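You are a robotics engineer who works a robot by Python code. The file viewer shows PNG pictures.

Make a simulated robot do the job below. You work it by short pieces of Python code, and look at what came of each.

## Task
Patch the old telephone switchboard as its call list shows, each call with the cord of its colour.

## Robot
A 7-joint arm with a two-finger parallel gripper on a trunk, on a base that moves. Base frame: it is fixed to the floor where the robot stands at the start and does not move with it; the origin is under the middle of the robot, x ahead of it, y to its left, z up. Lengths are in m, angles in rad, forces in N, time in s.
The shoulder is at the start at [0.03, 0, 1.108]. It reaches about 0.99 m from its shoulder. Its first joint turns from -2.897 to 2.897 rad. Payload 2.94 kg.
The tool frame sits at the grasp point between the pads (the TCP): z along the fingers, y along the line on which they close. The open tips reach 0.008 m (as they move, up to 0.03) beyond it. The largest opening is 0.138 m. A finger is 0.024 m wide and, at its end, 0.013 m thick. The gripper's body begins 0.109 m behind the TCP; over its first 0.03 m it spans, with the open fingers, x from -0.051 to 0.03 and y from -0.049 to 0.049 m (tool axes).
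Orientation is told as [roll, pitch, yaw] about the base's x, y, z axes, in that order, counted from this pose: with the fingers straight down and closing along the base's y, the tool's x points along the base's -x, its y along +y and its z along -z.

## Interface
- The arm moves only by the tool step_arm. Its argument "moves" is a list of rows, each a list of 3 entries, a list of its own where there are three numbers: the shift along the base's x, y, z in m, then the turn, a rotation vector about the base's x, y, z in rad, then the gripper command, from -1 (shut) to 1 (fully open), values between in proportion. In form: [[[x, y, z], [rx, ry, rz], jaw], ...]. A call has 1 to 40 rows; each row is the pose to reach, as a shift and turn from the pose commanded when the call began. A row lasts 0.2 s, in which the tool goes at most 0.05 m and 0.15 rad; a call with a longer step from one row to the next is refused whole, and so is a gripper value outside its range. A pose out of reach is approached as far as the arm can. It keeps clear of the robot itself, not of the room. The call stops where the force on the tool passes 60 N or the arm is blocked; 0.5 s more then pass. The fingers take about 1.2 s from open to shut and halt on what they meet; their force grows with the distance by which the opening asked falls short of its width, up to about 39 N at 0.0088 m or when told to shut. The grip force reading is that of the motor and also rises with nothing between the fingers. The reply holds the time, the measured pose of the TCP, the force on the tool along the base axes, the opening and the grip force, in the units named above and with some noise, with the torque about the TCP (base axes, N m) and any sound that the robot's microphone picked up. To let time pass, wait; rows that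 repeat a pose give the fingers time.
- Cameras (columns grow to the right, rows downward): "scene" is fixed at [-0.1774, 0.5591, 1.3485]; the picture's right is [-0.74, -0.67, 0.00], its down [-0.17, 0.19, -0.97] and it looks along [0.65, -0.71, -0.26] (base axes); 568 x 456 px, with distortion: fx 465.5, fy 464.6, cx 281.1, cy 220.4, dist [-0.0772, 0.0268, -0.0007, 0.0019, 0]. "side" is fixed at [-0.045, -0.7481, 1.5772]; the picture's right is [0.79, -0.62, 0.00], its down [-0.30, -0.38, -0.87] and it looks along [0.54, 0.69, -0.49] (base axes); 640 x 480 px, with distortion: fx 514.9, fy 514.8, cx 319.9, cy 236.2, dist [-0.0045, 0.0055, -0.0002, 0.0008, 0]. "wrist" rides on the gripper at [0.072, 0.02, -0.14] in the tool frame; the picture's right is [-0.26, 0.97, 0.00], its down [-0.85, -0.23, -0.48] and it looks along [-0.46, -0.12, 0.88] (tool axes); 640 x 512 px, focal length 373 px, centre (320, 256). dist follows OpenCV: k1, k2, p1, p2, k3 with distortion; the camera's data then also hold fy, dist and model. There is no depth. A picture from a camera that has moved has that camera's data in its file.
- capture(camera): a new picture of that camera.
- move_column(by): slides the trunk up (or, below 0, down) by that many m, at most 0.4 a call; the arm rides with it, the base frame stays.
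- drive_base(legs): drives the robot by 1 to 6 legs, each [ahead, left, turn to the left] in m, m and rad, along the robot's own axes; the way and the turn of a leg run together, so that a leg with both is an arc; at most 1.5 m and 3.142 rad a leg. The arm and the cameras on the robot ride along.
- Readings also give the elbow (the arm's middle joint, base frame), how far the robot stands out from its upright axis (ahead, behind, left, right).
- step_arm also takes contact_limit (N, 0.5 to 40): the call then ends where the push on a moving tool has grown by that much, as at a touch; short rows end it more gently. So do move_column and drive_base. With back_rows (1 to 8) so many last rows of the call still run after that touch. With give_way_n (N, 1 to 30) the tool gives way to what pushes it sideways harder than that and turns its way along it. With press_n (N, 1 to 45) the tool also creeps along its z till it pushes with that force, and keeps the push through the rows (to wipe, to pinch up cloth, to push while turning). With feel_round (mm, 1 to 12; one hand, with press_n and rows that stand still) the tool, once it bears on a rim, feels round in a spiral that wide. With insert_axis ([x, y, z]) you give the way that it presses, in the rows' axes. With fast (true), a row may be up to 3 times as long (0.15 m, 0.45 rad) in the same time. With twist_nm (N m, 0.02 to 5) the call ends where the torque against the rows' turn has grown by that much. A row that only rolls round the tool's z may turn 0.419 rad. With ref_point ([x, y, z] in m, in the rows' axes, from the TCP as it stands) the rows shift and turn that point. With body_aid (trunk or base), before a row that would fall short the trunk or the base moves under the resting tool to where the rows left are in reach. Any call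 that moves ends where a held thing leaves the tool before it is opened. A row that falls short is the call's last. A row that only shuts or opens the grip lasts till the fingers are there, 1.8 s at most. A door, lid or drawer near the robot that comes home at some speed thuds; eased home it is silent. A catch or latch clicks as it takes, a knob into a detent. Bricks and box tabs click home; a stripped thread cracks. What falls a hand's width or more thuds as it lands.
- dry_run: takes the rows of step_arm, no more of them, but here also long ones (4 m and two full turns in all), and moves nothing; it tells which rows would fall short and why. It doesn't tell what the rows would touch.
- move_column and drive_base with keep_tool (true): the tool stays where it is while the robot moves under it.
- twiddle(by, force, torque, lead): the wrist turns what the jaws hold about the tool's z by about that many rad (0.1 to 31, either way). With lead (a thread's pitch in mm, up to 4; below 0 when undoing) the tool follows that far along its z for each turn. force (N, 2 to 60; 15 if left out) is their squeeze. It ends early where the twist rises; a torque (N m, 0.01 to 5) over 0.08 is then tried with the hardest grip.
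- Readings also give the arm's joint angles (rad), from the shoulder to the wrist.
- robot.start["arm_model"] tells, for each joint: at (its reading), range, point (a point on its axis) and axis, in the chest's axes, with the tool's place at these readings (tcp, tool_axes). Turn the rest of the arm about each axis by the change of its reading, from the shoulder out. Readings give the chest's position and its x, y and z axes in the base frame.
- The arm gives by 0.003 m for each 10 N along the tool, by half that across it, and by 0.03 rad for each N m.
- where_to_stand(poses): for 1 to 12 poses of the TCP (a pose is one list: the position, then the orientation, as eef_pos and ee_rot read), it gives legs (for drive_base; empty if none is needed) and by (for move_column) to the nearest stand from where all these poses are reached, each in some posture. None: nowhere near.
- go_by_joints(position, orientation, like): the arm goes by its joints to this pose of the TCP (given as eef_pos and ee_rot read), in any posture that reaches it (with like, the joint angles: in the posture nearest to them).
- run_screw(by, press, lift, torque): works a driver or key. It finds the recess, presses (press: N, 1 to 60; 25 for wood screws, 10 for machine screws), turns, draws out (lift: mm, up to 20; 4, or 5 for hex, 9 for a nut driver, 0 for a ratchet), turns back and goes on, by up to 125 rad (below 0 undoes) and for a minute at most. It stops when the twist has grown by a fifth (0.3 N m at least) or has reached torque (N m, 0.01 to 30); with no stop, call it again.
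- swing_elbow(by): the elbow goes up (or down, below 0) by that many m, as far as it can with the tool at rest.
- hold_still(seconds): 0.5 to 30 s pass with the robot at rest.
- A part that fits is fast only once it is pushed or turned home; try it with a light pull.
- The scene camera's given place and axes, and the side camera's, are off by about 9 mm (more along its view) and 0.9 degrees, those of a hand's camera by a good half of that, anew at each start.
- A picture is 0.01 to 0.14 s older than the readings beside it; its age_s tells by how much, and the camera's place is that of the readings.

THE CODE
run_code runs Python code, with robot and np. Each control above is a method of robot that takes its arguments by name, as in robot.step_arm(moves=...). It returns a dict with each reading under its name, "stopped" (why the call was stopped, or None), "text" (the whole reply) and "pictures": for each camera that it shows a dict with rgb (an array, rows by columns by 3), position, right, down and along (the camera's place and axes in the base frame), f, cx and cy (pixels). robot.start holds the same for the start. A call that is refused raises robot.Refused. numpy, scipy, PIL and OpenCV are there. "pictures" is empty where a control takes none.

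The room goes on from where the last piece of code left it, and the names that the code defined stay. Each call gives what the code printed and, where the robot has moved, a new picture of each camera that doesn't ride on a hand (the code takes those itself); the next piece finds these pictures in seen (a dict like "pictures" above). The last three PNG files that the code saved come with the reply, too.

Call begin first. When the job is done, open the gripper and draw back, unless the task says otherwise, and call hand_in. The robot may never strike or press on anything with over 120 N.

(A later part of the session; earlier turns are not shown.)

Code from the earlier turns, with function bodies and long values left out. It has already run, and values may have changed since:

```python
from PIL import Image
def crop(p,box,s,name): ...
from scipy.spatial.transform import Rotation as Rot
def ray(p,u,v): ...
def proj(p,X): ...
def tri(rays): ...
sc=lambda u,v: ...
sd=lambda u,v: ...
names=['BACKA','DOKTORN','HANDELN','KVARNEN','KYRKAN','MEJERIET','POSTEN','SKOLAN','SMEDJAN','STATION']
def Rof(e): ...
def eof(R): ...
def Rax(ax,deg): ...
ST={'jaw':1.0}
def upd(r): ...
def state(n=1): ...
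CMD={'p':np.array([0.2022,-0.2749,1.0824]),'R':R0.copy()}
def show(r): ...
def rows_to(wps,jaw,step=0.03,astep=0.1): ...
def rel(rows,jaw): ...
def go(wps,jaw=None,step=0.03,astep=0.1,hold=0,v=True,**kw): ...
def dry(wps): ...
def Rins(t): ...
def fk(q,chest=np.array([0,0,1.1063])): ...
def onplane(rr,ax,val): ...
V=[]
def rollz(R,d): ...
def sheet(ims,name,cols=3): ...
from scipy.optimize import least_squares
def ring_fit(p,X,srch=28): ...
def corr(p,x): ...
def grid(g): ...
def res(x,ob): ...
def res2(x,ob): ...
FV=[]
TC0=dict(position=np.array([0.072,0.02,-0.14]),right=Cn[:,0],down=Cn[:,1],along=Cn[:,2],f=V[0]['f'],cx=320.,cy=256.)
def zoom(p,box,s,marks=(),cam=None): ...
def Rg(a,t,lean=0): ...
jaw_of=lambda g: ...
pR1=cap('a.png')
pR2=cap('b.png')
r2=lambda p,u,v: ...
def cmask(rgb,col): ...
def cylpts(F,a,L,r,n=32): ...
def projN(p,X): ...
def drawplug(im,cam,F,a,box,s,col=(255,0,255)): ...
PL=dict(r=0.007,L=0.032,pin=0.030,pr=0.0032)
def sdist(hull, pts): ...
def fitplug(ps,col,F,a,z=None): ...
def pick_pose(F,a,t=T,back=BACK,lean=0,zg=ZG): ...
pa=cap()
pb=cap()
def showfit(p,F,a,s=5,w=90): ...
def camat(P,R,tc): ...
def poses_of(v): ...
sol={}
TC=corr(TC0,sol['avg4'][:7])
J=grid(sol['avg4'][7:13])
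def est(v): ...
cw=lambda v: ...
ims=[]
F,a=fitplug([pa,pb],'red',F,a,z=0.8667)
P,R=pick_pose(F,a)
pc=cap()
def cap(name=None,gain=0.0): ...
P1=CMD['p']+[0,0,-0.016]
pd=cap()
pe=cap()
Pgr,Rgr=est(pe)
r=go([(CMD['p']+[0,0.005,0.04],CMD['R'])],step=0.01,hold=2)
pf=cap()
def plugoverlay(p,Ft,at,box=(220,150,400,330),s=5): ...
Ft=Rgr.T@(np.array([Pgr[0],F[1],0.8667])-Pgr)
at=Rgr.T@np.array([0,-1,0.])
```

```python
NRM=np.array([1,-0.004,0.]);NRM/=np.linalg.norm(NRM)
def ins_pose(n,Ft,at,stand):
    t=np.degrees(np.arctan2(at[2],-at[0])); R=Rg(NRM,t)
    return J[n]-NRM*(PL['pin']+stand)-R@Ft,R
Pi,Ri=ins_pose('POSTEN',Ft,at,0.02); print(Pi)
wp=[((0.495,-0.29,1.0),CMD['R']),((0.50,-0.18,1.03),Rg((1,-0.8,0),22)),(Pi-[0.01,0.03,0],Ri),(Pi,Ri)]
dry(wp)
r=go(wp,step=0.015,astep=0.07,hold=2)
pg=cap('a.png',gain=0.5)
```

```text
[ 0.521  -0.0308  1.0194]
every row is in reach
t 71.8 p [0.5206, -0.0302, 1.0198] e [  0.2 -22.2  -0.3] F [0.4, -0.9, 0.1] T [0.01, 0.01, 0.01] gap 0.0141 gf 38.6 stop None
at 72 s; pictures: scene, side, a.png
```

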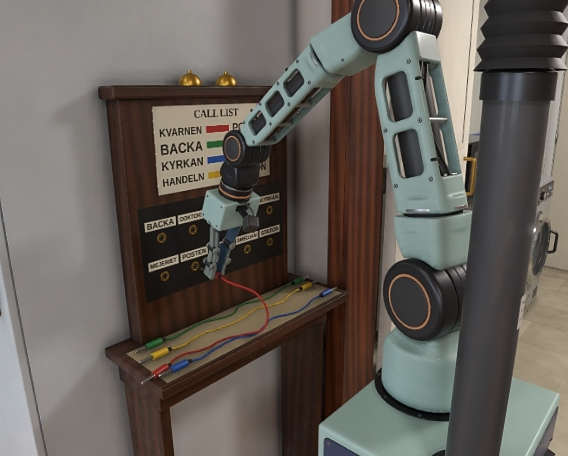

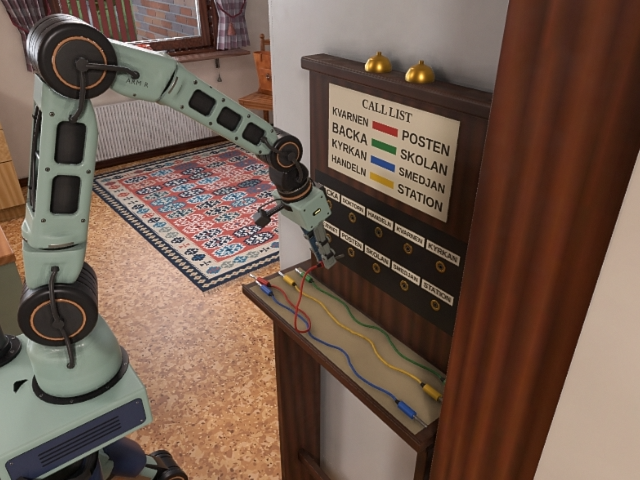

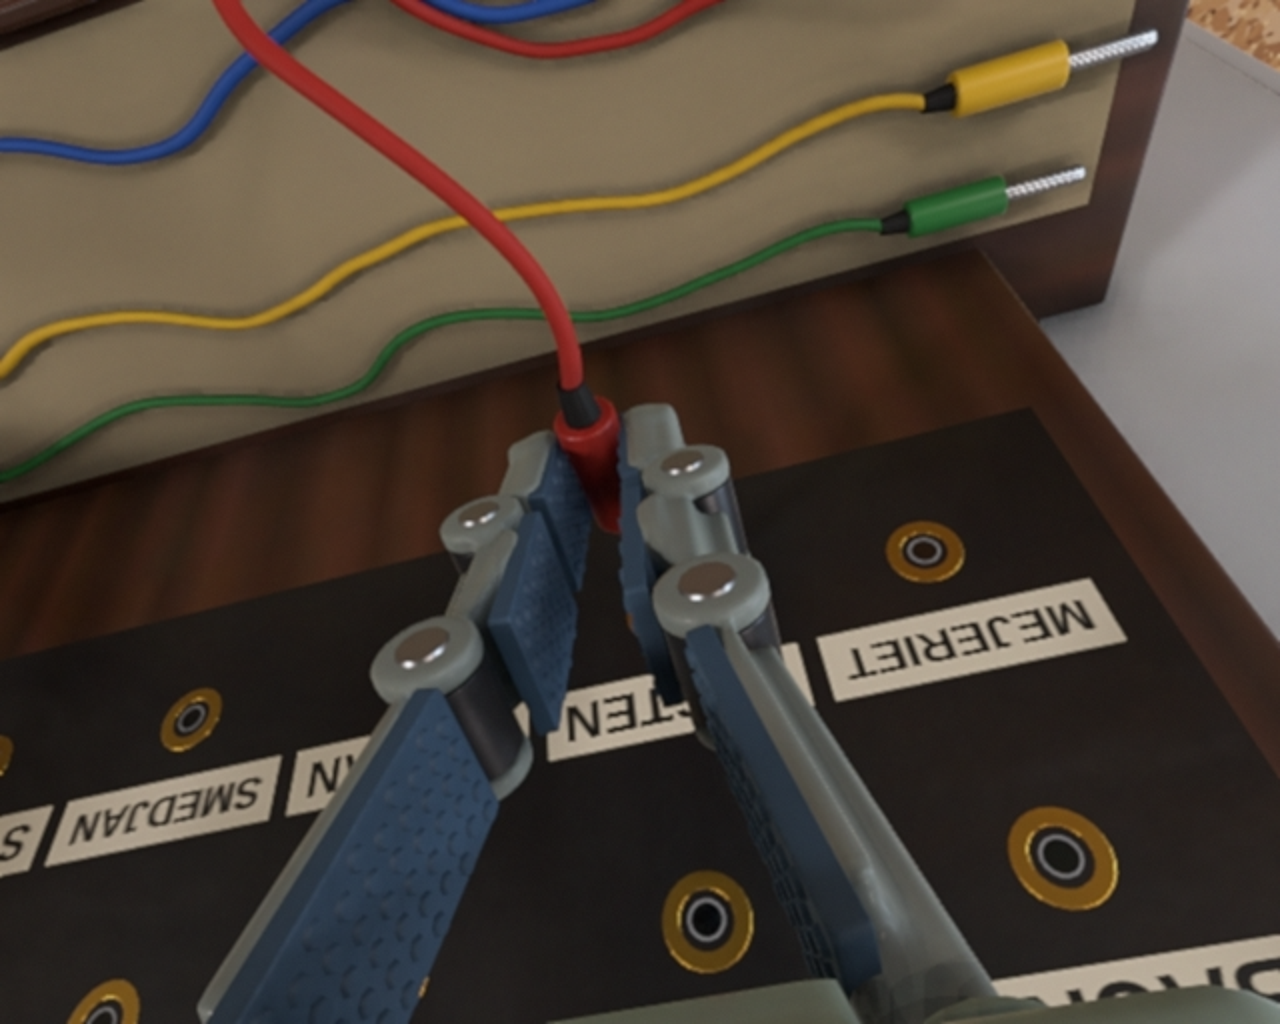

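```python
def locate(p,skip=()):
    P0,Ra=est(p); cam=camat(P0,Ra,TC); q=dict(cam); q['rgb']=p['rgb']; ob=[]
    for n in names:
        if n in skip: continue
        pts=ring_fit(q,J[n],srch=8)
        if pts is None: continue
        if pts.min()<2 or pts[:,0].max()>637 or pts[:,1].max()>509: continue
        Pp=np.array([onplane(ray(cam,*u),0,J[n][0]) for u in pts]); rad=np.linalg.norm(Pp-Pp.mean(0),axis=1)
        if abs(rad.mean()-0.01075)>0.0005 or rad.std()>0.0006: continue
        ob.append((n,pts))
    def rs(x):
        c=camat(P0+x[:3],Rot.from_rotvec(x[3:]).as_matrix()@Ra,TC); o=[]
        for n,pts in ob:
            d=c['along']+np.outer((pts[:,0]-320)/c['f'],c['right'])+np.outer((pts[:,1]-256)/c['f'],c['down'])
            Pp=c['position']+d*((J[n][0]-c['position'][0])/d[:,0])[:,None]
            rad=np.linalg.norm(Pp-J[n],axis=1); o+=list((rad-rad.mean())/0.0007)
        return np.r_[o,x[:3]/0.001,x[3:]/0.003]
    s=least_squares(rs,np.zeros(6),x_scale=0.001)
    print('rings',[o[0] for o in ob],'corr',1000*s.x[:3],np.degrees(s.x[3:]))
    return P0+s.x[:3],Rot.from_rotvec(s.x[3:]).as_matrix()@Ra
def tiperr(p,n,Ft,at,skip=()):
    Pt,Rt=locate(p,skip); tip=Pt+Rt@(Ft+at*PL['pin']); e=tip-J[n]; print('tip-jack mm',1000*e,'axis',Rt@at); return e
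e=tiperr(pg,'POSTEN',Ft,at)
r=go([(CMD['p']+[-e[0]-0.005,-e[1],-e[2]],CMD['R'])],step=0.008,hold=2)
ph=cap(); e=tiperr(ph,'POSTEN',Ft,at)
def ext(name='b.png',X=None,s=6,w=45):
    ims=[]
    for n,off in (('scene',[0.013,0.009,-0.004]),('side',[0.013,0.009,-0.004])):
        p=robot.capture(camera=n)['pictures'][n]; c=proj(p,(CMD['p'] if X is None else np.array(X))+off); ims.append(zoom(p,(int(c[0]-w),int(c[1]-w),int(c[0]-w)+2*w,int(c[1]-w)+2*w),s))
    sheet(ims,name,2)
ext(X=J['POSTEN']-[0.02,0,0],s=9)
Image.fromarray(plugoverlay(ph,Ft,at)).save('a.png')
```

```text
rings ['BACKA', 'DOKTORN', 'MEJERIET', 'SMEDJAN'] corr [ 0.5714  0.8107 -0.4784] [-0.1351 -0.0531  0.0231]
tip-jack mm [-19.3518   1.3525  -0.3507] axis [ 1.     -0.0043  0.0041]
t 72.7 p [0.5364, -0.0309, 1.0185] e [  0.2 -22.3  -0.5] F [1.1, -0.3, 1.0] T [0.01, 0.01, 0.02] gap 0.0141 gf 39.4 stop None
rings ['BACKA', 'DOKTORN', 'MEJERIET', 'SMEDJAN'] corr [ 0.4066 -0.5015 -0.3512] [-0.0362 -0.0561 -0.016 ]
tip-jack mm [-4.5683 -0.9393 -1.1035] axis [ 1.     -0.006   0.0049]
at 73 s; pictures: scene, side, b.png, a.png
```

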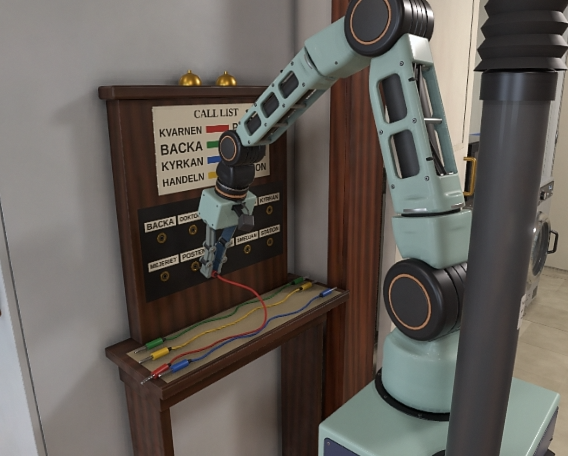

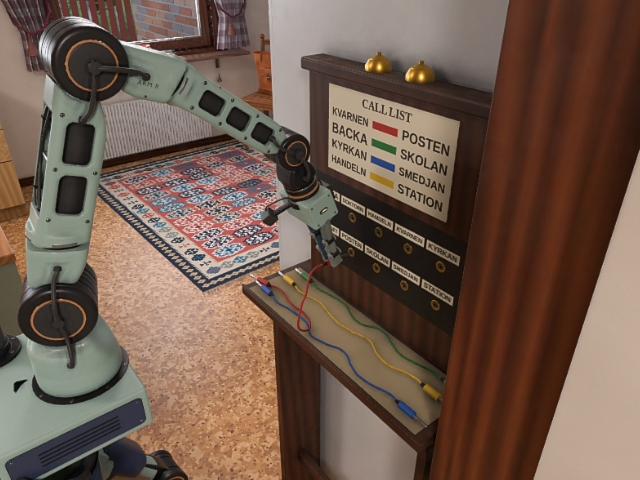

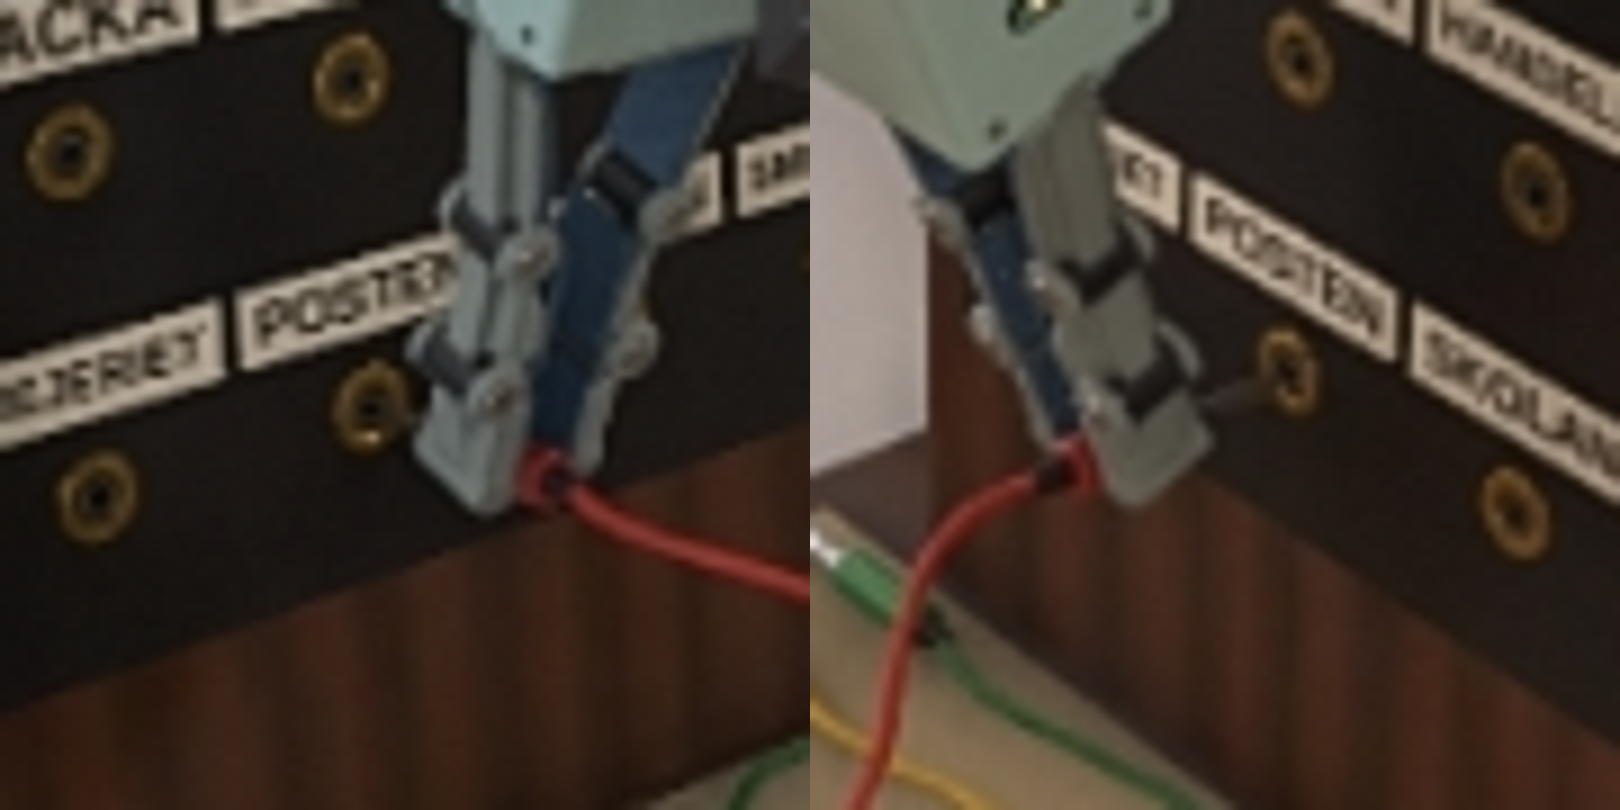

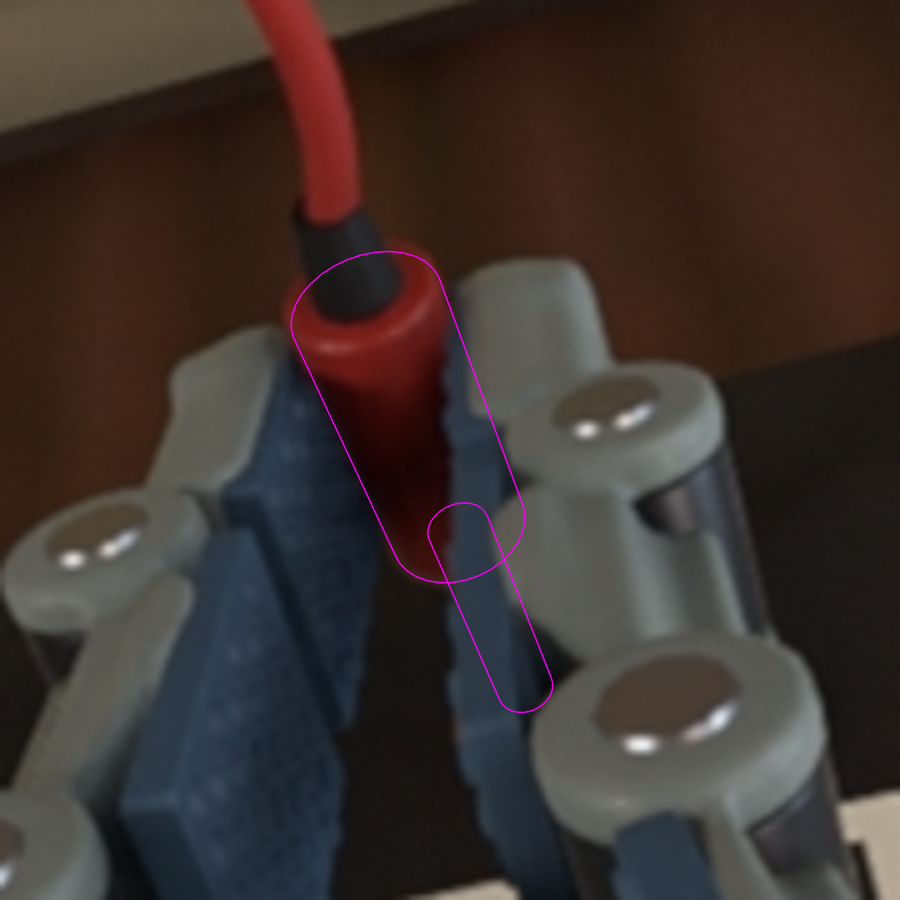

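```python
def go(wps,jaw=None,step=0.03,astep=0.1,hold=0,v=True,**kw):
    if jaw is None: jaw=ST['jaw']
    ST['jaw']=jaw
    rows=rows_to(wps,jaw,step,astep); rows+= [rows[-1]]*hold
    while rows:
        ch,rows=rows[:40],rows[40:]
        p_start=CMD['p'].copy()
        r=upd(robot.step_arm(moves=rel(ch,jaw),**kw))
        CMD['p'],CMD['R']=ch[-1]
        err=np.linalg.norm(ST['p']-CMD['p'])
        extra=[l for l in r['text'].split('\n') if l.split(':')[0] not in ('time_s','eef_pos','ee_rot','force','torque','finger_gap','grip_force','joint angles','elbow',"joints allow a turn about the tool's z of",'trunk travel left (down, up)','robot x, y, heading','stands out','chest position','chest axes')]
        if extra and v: print('  >>',extra)
        if r['stopped'] or err>0.009 or 'press_n' in kw:
            if not r['stopped'] and 'press_n' not in kw: print('!! short',err)
            Pm=(ST['p']+fk(r['joint angles'],np.array(r['chest position']))[0])/2
            d=CMD['p']-p_start
            if r['stopped'] and 'on the row' in r['stopped'] and len(wps)==1 and np.linalg.norm(d)>1e-4:
                d/=np.linalg.norm(d); CMD['p']=p_start+d*((Pm-p_start)@d)
            else:
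                CMD['p'],CMD['R']=Pm,ST['R'].copy()
            break
    if v: show(r)
    return r
r=go([(CMD['p']+[0,0.0007,0.0009],CMD['R'])],hold=1)
X0=CMD['p'][0]-e[0]; print('tip at panel when x=',X0)
r=go([(CMD['p']+NRM*0.013,CMD['R'])],step=0.0015,contact_limit=4)
print('depth',CMD['p'][0]-X0)
ext(X=J['POSTEN']-[0.02,0,0],s=9)
```

```text
t 73.2 p [0.5358, -0.0315, 1.0211] e [  0.2 -22.2  -0.3] F [0.6, -1.2, 0.0] T [0.0, 0.02, 0.02] gap 0.0141 gf 38.8 stop None
tip at panel when x= 0.5398870755505956
t 75.4 p [0.5495, -0.0314, 1.02] e [  0.2 -22.2  -0.2] F [-0.6, 1.2, -1.7] T [0.05, 0.0, 0.03] gap 0.0141 gf 38.4 stop None
depth 0.00843154920410194
at 75 s; pictures: scene, side, b.png
```

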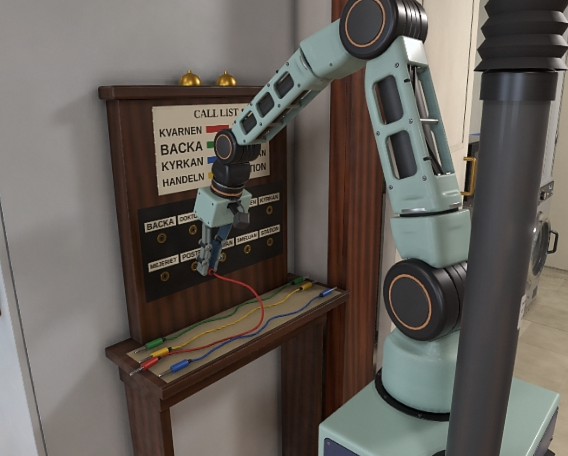

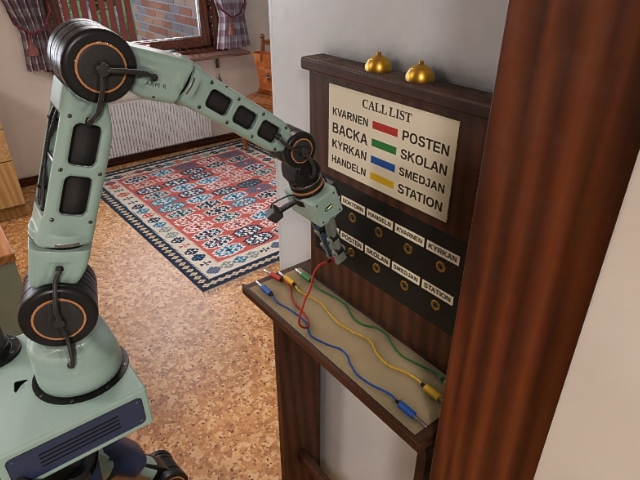

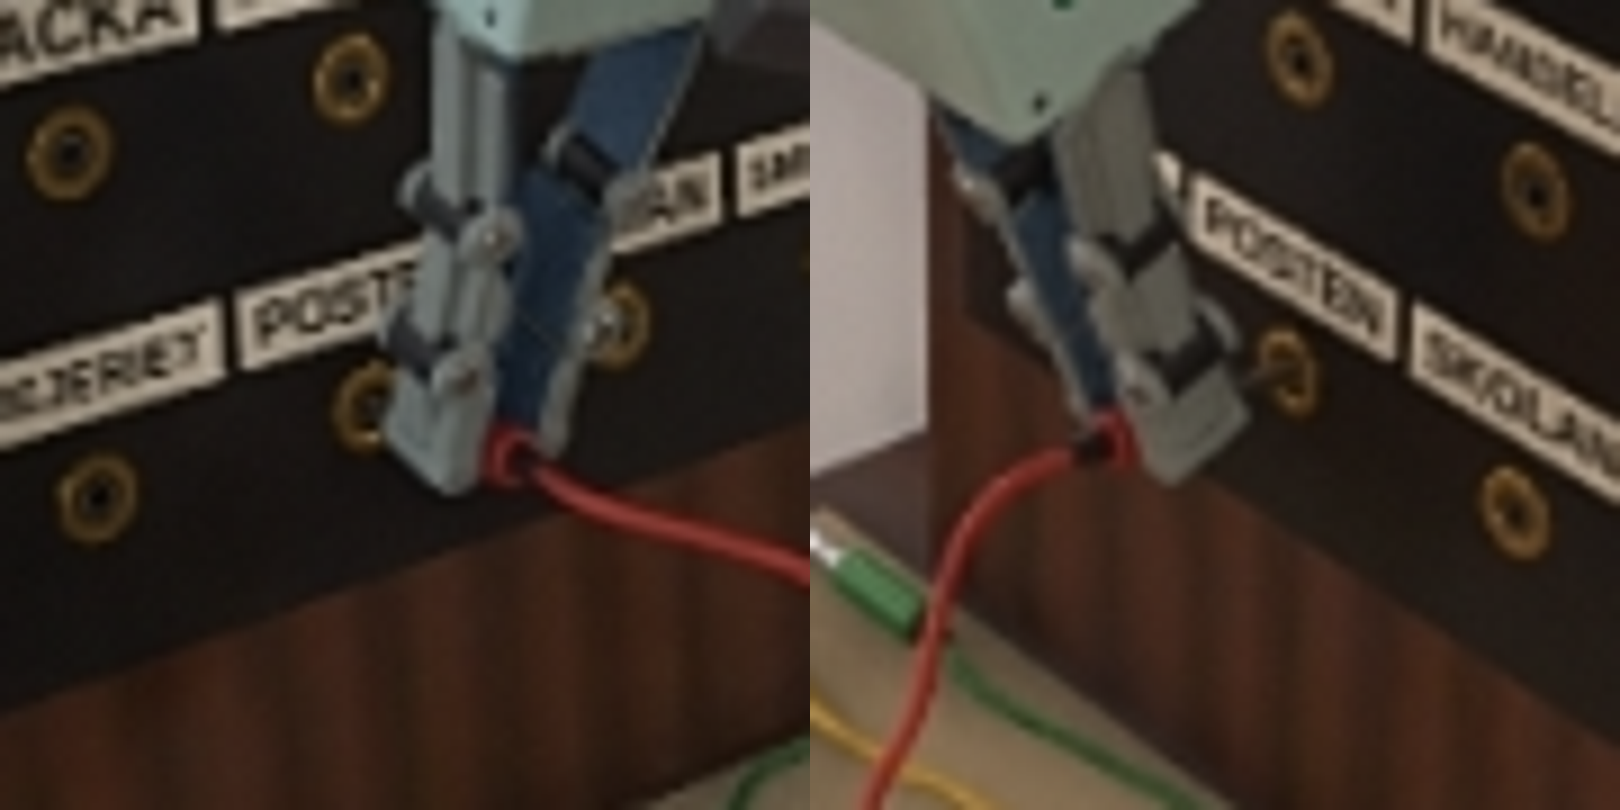

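```python
r=go([(CMD['p']+NRM*0.012+[0,0.0002,-0.0003],CMD['R'])],step=0.002,contact_limit=10)
print('depth',CMD['p'][0]-X0)
if not r['stopped']:
    r=go([(CMD['p']+NRM*0.014,CMD['R'])],step=0.0015,contact_limit=14)
    print('depth',CMD['p'][0]-X0)
p=cap(); e=tiperr(p,'POSTEN',Ft,at)
ext(X=J['POSTEN']-[0.02,0,0],s=9)
Image.fromarray(plugoverlay(p,Ft,at)).save('a.png')
```

```text
t 77.2 p [0.5594, -0.0303, 1.0211] e [  0.2 -21.9  -0.1] F [-4.2, 2.2, 0.1] T [0.01, 0.05, 0.07] gap 0.0141 gf 38.8 stop None
depth 0.02043145320525397
  >> ['heard: snap']
t 79.5 p [0.5711, -0.0312, 1.0208] e [  0.3 -21.4  -0.2] F [-8.7, 2.5, -0.8] T [0.05, 0.23, 0.03] gap 0.0141 gf 38.8 stop None
depth 0.034431341206597965
rings ['DOKTORN', 'MEJERIET', 'SKOLAN', 'SMEDJAN'] corr [-1.6375  0.7192 -0.0019] [-0.04   -0.0675  0.012 ]
tip-jack mm [29.0784 -0.0676 -0.2423] axis [ 1.     -0.0024 -0.0062]
at 80 s; pictures: scene, side, b.png, a.png
```

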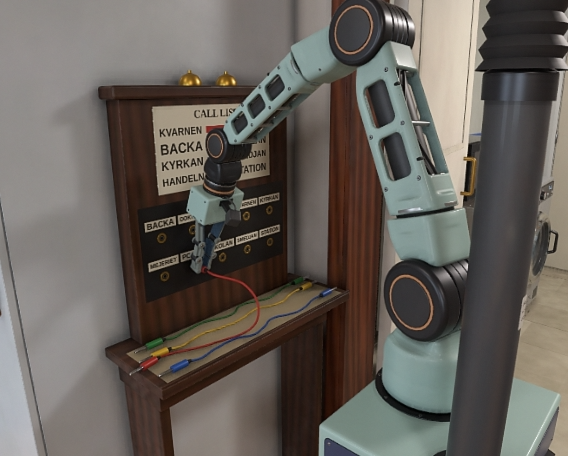

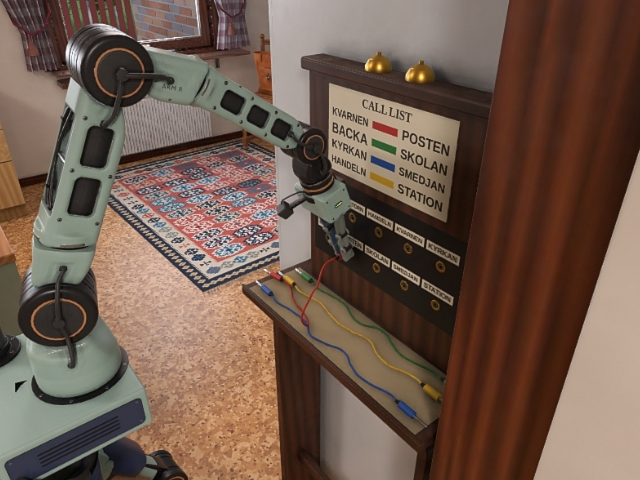

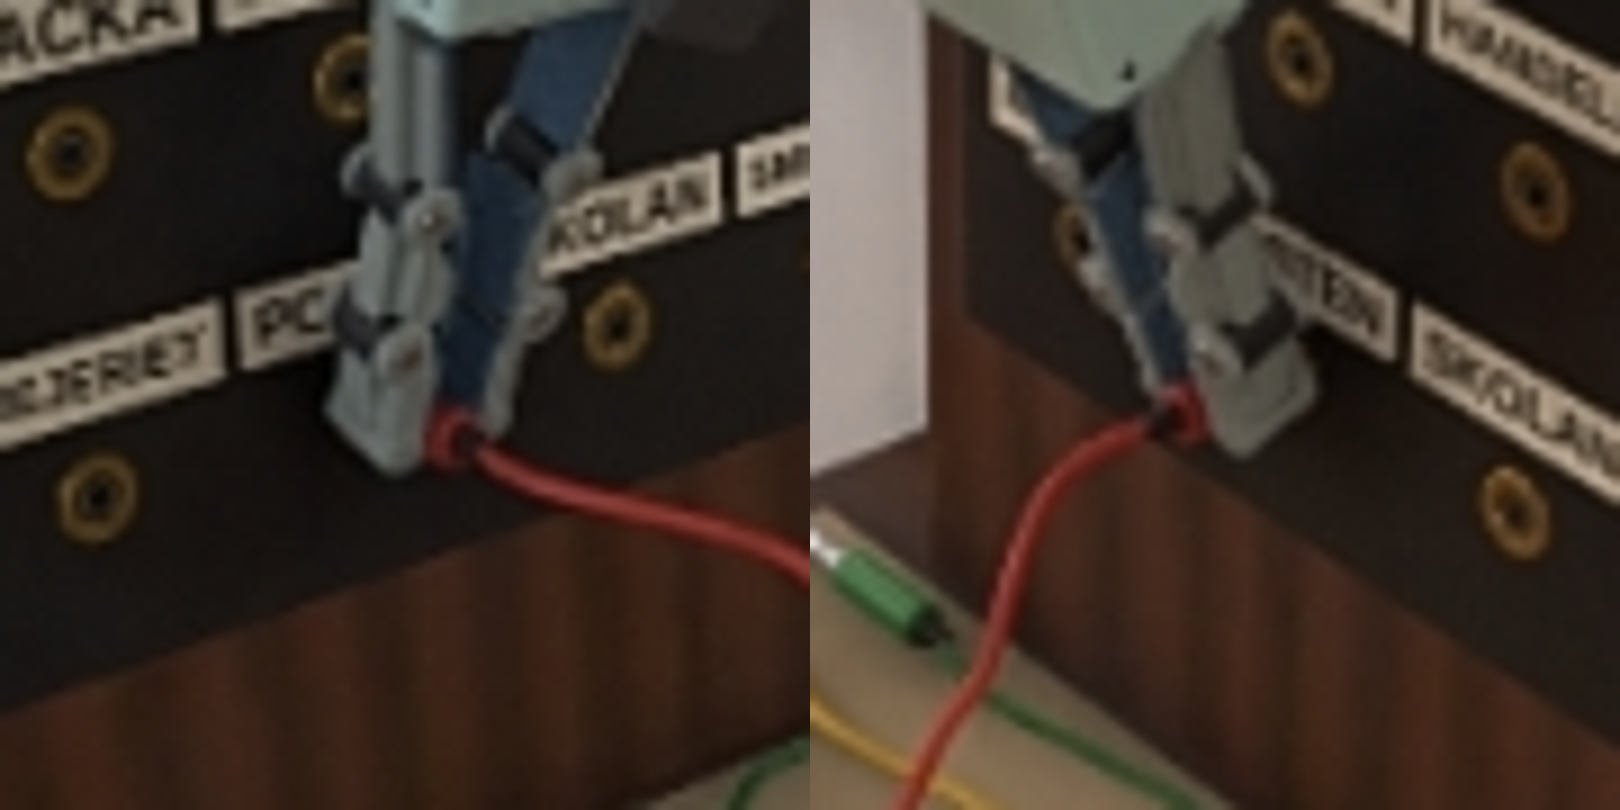

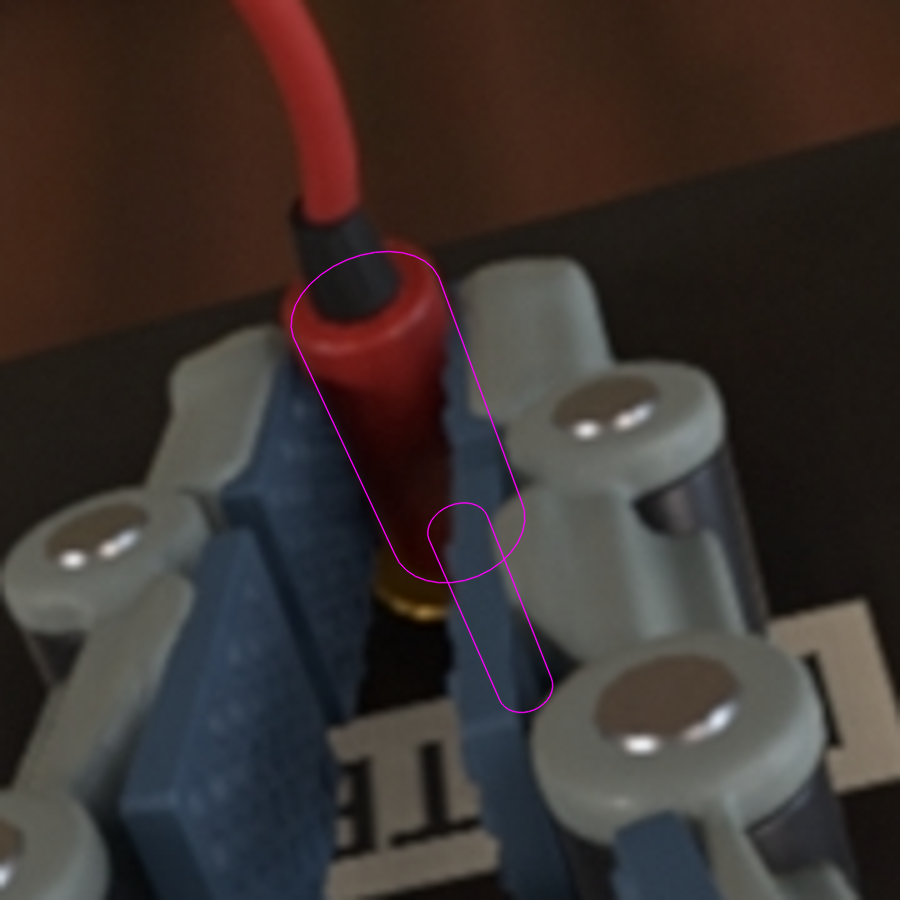

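```python
def hs(t=0.5):
    r=upd(robot.hold_still(seconds=t)); show(r); return r
r=go([(CMD['p']+NRM*0.002,CMD['R'])],step=0.001,hold=2)
p=cap(); e=tiperr(p,'POSTEN',Ft,at)
r=go([(CMD['p']-NRM*0.0065,CMD['R'])],step=0.001,hold=2)
p=cap(); e=tiperr(p,'POSTEN',Ft,at)
r=go([(CMD['p']-NRM*0.001,CMD['R'])],step=0.001,hold=2)
p=cap(); e=tiperr(p,'POSTEN',Ft,at)
```

```text
>> ['mean force: [-9.95, 1.52, 0.69]']
t 80.4 p [0.571, -0.0303, 1.0208] e [  0.2 -21.6  -0.4] F [-10.7, 1.9, 1.1] T [0.04, 0.22, 0.02] gap 0.0141 gf 38.6 stop None
rings ['DOKTORN', 'MEJERIET', 'SKOLAN', 'SMEDJAN'] corr [-1.7635  0.2822 -0.2022] [-0.0438 -0.0456  0.0027]
tip-jack mm [30.7576 -0.099  -0.2519] axis [ 1.     -0.0042 -0.0033]
  >> ['mean force: [2.65, 0.69, -2.24]']
t 82.3 p [0.5708, -0.0302, 1.0206] e [ -0.1 -21.8  -0.1] F [1.5, 0.2, -2.8] T [0.02, 0.04, 0.0] gap 0.0141 gf 39.2 stop None
rings ['DOKTORN', 'MEJERIET', 'SKOLAN', 'SMEDJAN'] corr [ 0.5163 -0.3391 -0.5864] [-0.1156 -0.1077 -0.0059]
tip-jack mm [30.6894 -0.0957 -0.1207] axis [ 1.     -0.003   0.0007]
  >> ['mean force: [4.4, 0.97, -2.98]']
t 83.2 p [0.5708, -0.0302, 1.0206] e [ -0.1 -22.1  -0.2] F [4.7, 0.5, -1.9] T [0.03, 0.0, 0.07] gap 0.0141 gf 38.9 stop None
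rings ['DOKTORN', 'MEJERIET', 'SKOLAN', 'SMEDJAN'] corr [ 0.5111 -0.1929 -0.8943] [-0.1086 -0.0955  0.0475]
tip-jack mm [30.7033 -0.0884 -0.0035] axis [ 1.     -0.0023  0.0035]
at 83 s; pictures: scene, side
```

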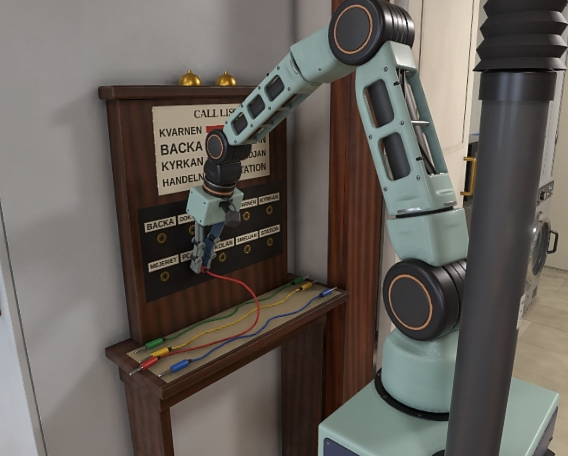

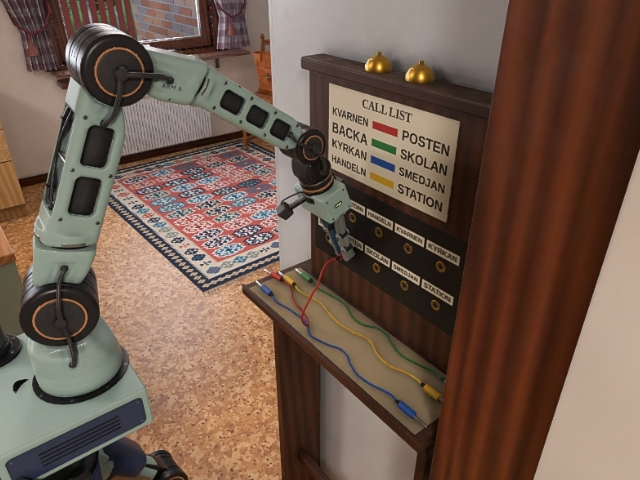

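```python
r=go([(CMD['p']+NRM*0.003,CMD['R'])],step=0.001,hold=1)
r=go([(CMD['p'],CMD['R'])],jaw=jaw_of(0.032),hold=3)
r=go([(CMD['p']+[-0.02,0,0.03],CMD['R']),(CMD['p']+[-0.06,0,0.05],CMD['R'])],step=0.01,hold=2)
p=cap('a.png',gain=0.5)
r=go([((0.48,0.06,1.06),Rg((1,0.6,0),15)),((0.49,0.12,1.0),Rg((0.2,1,0),12))],jaw=jaw_of(0.07),hold=2)
pL3=cap('b.png',gain=0.3)
```

```text
t 84.3 p [0.5708, -0.0303, 1.0208] e [ -0.2 -21.8   0.1] F [-2.4, 1.9, -1.4] T [0.05, 0.06, 0.04] gap 0.0141 gf 38.4 stop None
  >> ['mean force: [-0.41, 0.51, -0.41]']
t 85.5 p [0.5738, -0.0321, 1.0198] e [ -0.2 -21.8   0.1] F [0.1, -0.7, -0.7] T [0.02, 0.0, 0.01] gap 0.0316 gf 0.0 stop None
  >> ['mean force: [-0.26, -0.15, 0.19]']
t 87.8 p [0.5115, -0.0305, 1.0713] e [  0.1 -21.9  -0.1] F [0.7, 0.5, 0.4] T [-0.02, 0.01, 0.02] gap 0.0316 gf 0.4 stop None
  >> ['mean force: [-0.19, 0.33, -0.46]']
t 91.5 p [0.49, 0.1193, 1.0007] e [  0.1 -12.   78.9] F [0.2, 0.2, 0.9] T [-0.02, 0.0, -0.02] gap 0.0694 gf 0.1 stop None
at 92 s; pictures: scene, side, a.png, b.png
```

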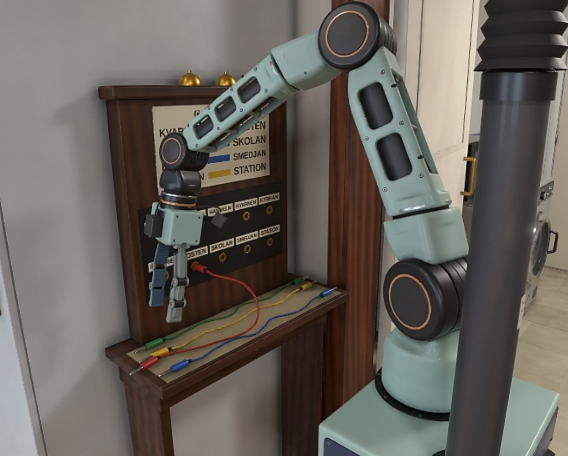

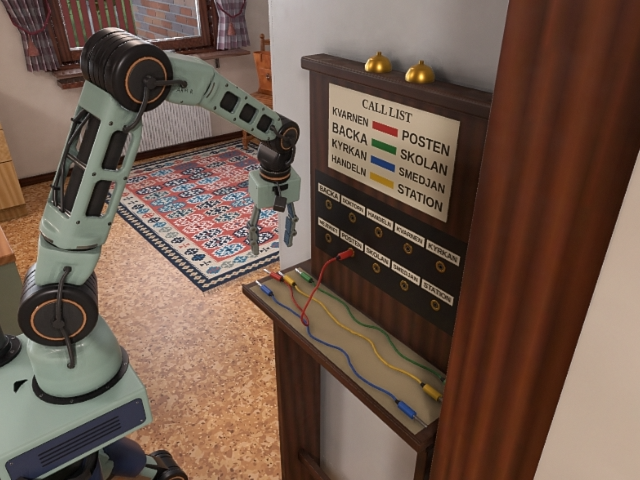

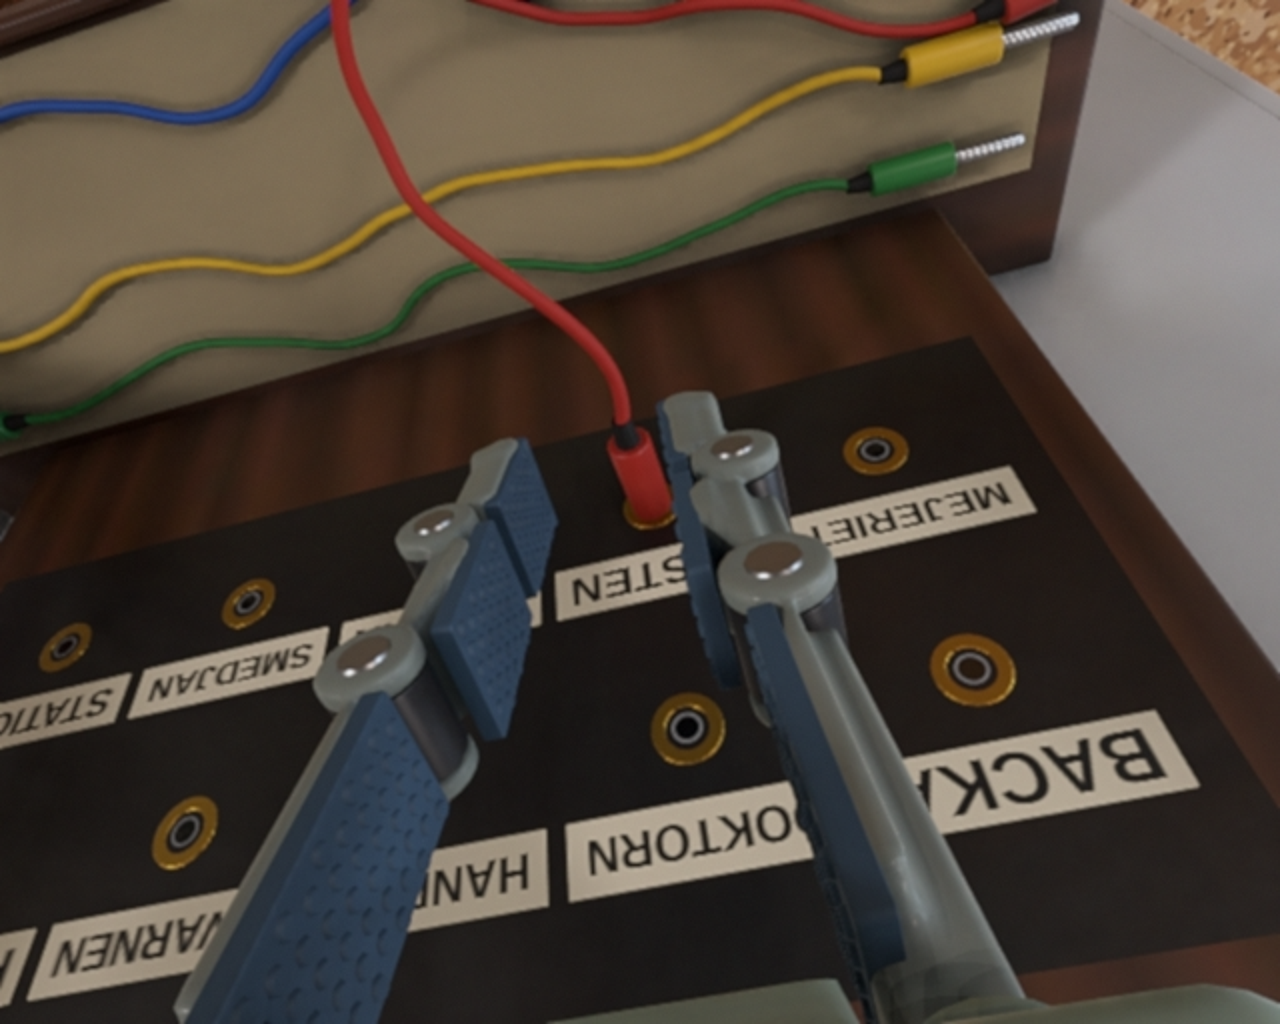

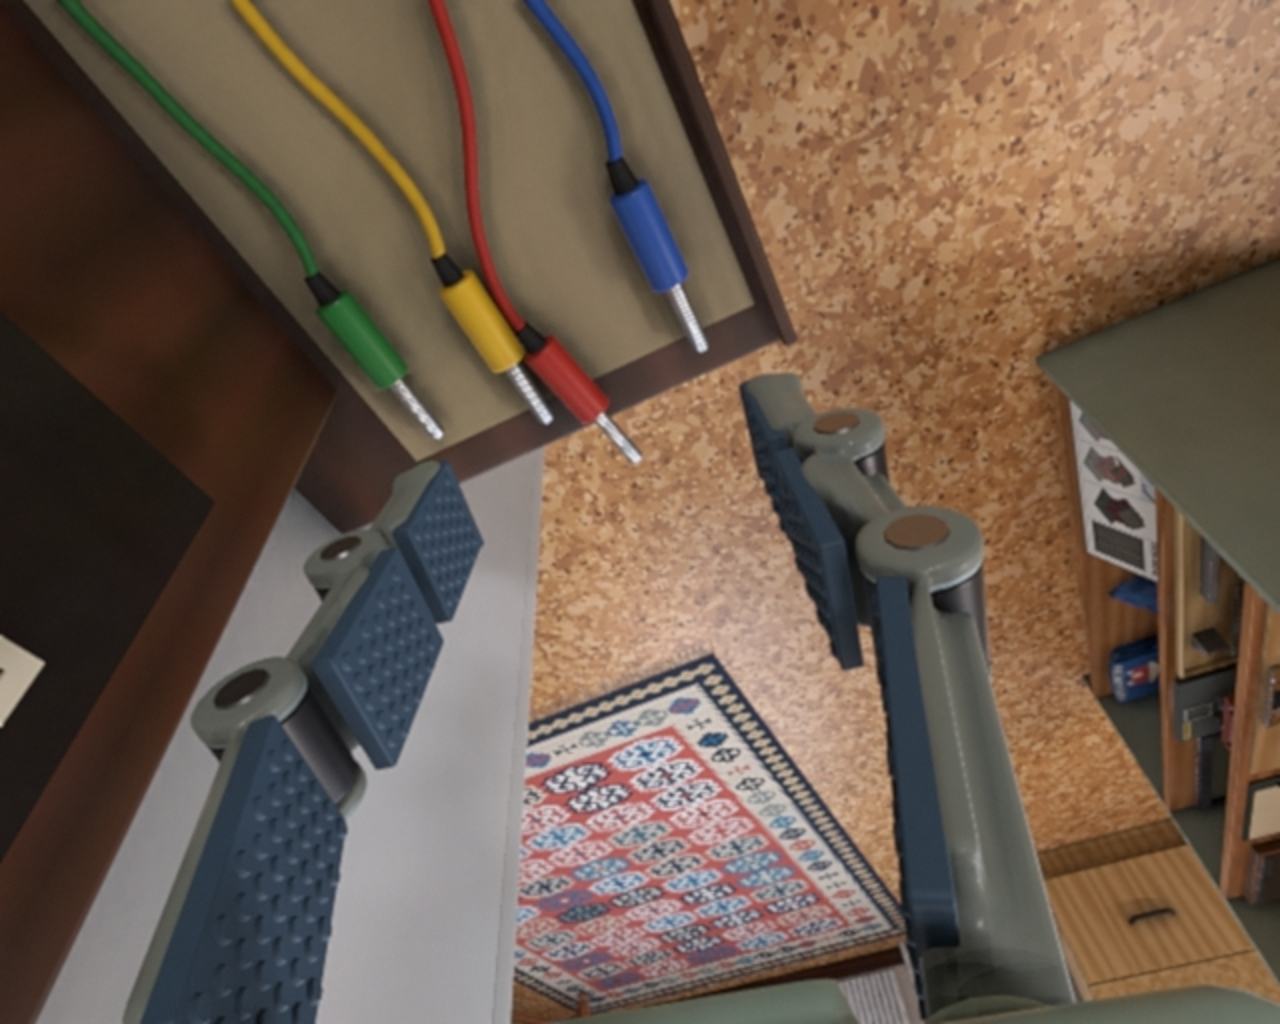

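```python
def vline(pairs):
    A=[];b=[]
    for p,u,v in pairs:
        o,d=r2(p,u,v); n=np.array([-d[1],d[0]]); n/=np.linalg.norm(n); A.append(n); b.append(n@o[:2])
    return np.linalg.lstsq(np.array(A),np.array(b),rcond=None)[0]
print('post near',vline([(pR1,594,490),(pR1,634,1000),(pR2,519,548),(pR2,468,1000)]))
print('post 2',vline([(pR1,625,480),(pR1,690,1000),(pR2,553,560),(pR2,527,990)]))
print('post far',vline([(pR1,800,600),(pR1,890,930),(pR2,662,585),(pR2,705,985)]))
print('panel R corner',onplane(r2(pR1,970,255),2,0.859),'shelf back R',onplane(r2(pR1,1050,370),2,0.859),'shelf edge',onplane(r2(pR1,594,483),2,0.859))
print('panel L corner',onplane(r2(pL3,335,395),2,0.859),'shelf L',onplane(r2(pL3,345,530),2,0.859),onplane(r2(pL3,780,340),2,0.859))
for u,v,x in [(368,230,0.014),(389,294,0.016),(343,205,0.012)]: print('finger',onplane(ray(TC,u,v),0,x))
print('redL',fitplug([pL3],'red',(0.515,0.172,0.8667),(-0.2,1,0)))
print('yelL',fitplug([pL3],'yellow',(0.533,0.135,0.8667),(0,1,0)))
F,a=fitplug([pR1],'green',(0.573,-0.37,0.8667),(0,-1,0));print(F,a)
P,R=pick_pose(F,a,t=5,back=0.016,lean=13,zg=0.027)
wp=[((0.47,0.03,1.09),Rg((1,0.6,0),15)),((0.47,-0.15,1.09),Rg((1,-0.3,0),15)),((0.49,-0.30,1.03),Rg((0.2,-1,0),10,5)),(P+[-0.035,0.0,0.06],R)]
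dry(wp+[(P,R)])
```

```text
post near [ 0.4537 -0.4162]
post 2 [ 0.4681 -0.4143]
post far [ 0.5221 -0.4237]
panel R corner [ 0.5979 -0.3418  0.859 ] shelf back R [ 0.6314 -0.399   0.859 ] shelf edge [ 0.4583 -0.3988  0.859 ]
panel L corner [0.6032 0.1199 0.859 ] shelf L [0.645  0.1757 0.859 ] [0.4406 0.1794 0.859 ]
finger [ 0.014   0.0293 -0.017 ]
finger [ 0.016   0.0295 -0.0595]
finger [0.012  0.0223 0.0179]
redL (array([0.5153, 0.1694, 0.8667]), array([-0.1955,  0.9807,  0.    ]))
yelL (array([0.5335, 0.1343, 0.8667]), array([-0.0057,  1.    ,  0.    ]))
[ 0.5705 -0.3686  0.8667] [-0.021  -0.9998  0.    ]
every row is in reach
at 92 s; pictures: scene, side
```

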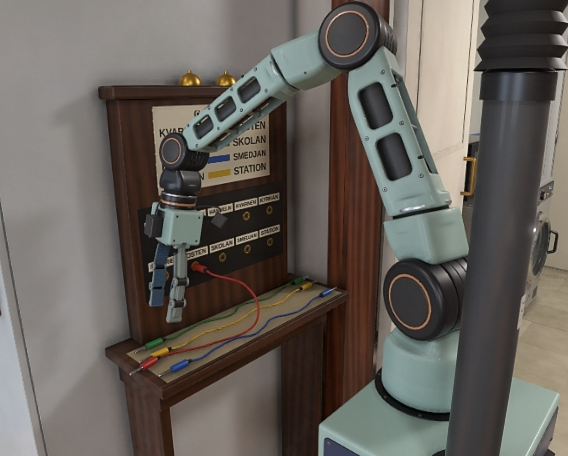

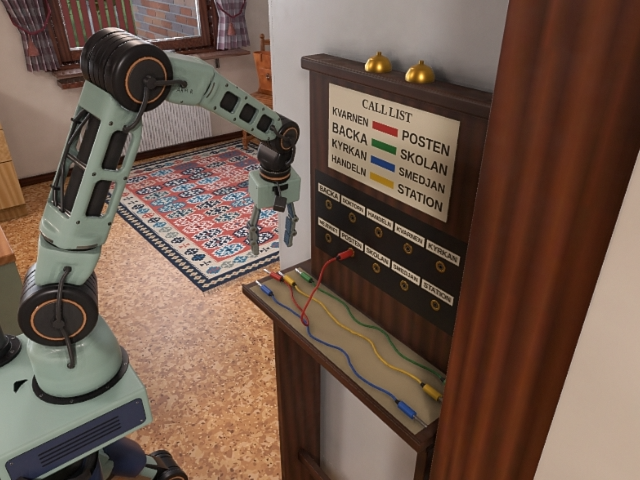

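```python
r=go(wp,jaw=jaw_of(0.03),hold=2); print(r['joint angles'],r['elbow'])
p1=cap(gain=0.3)
r=go([(P+[-0.008,0,0.03],R)],step=0.005,contact_limit=4,hold=1)
p2=cap(gain=0.3)
F,a=fitplug([p1,p2],'green',F,a,z=0.8667);print(F,a,fitplug([p2],'green',F,a))
sheet([showfit(p1,F,a),showfit(p2,F,a)],'a.png',2); ext(s=5,w=80)
```

```text
>> ['mean force: [-0.07, -0.75, -0.45]']
t 98.7 p [0.5311, -0.3501, 0.9551] e [ 13.1  -5.  -92.4] F [-0.1, 0.2, 1.1] T [0.02, -0.01, 0.03] gap 0.0298 gf 0.0 stop None
[0.627, 0.614, -0.012, 1.538, 0.094, 0.754, 0.906] [0.2171, -0.1362, 1.3801]
t 101.0 p [0.5553, -0.3504, 0.922] e [ 13.   -5.  -92.3] F [0.2, -0.4, -0.6] T [-0.02, -0.01, -0.02] gap 0.0298 gf 0.2 stop None
[ 0.5707 -0.3683  0.8667] [-0.0151 -0.9999  0.    ] (array([ 0.5705, -0.3683,  0.8667]), array([-0.0168, -0.9999,  0.    ]))
at 101 s; pictures: scene, side, a.png, b.png
```

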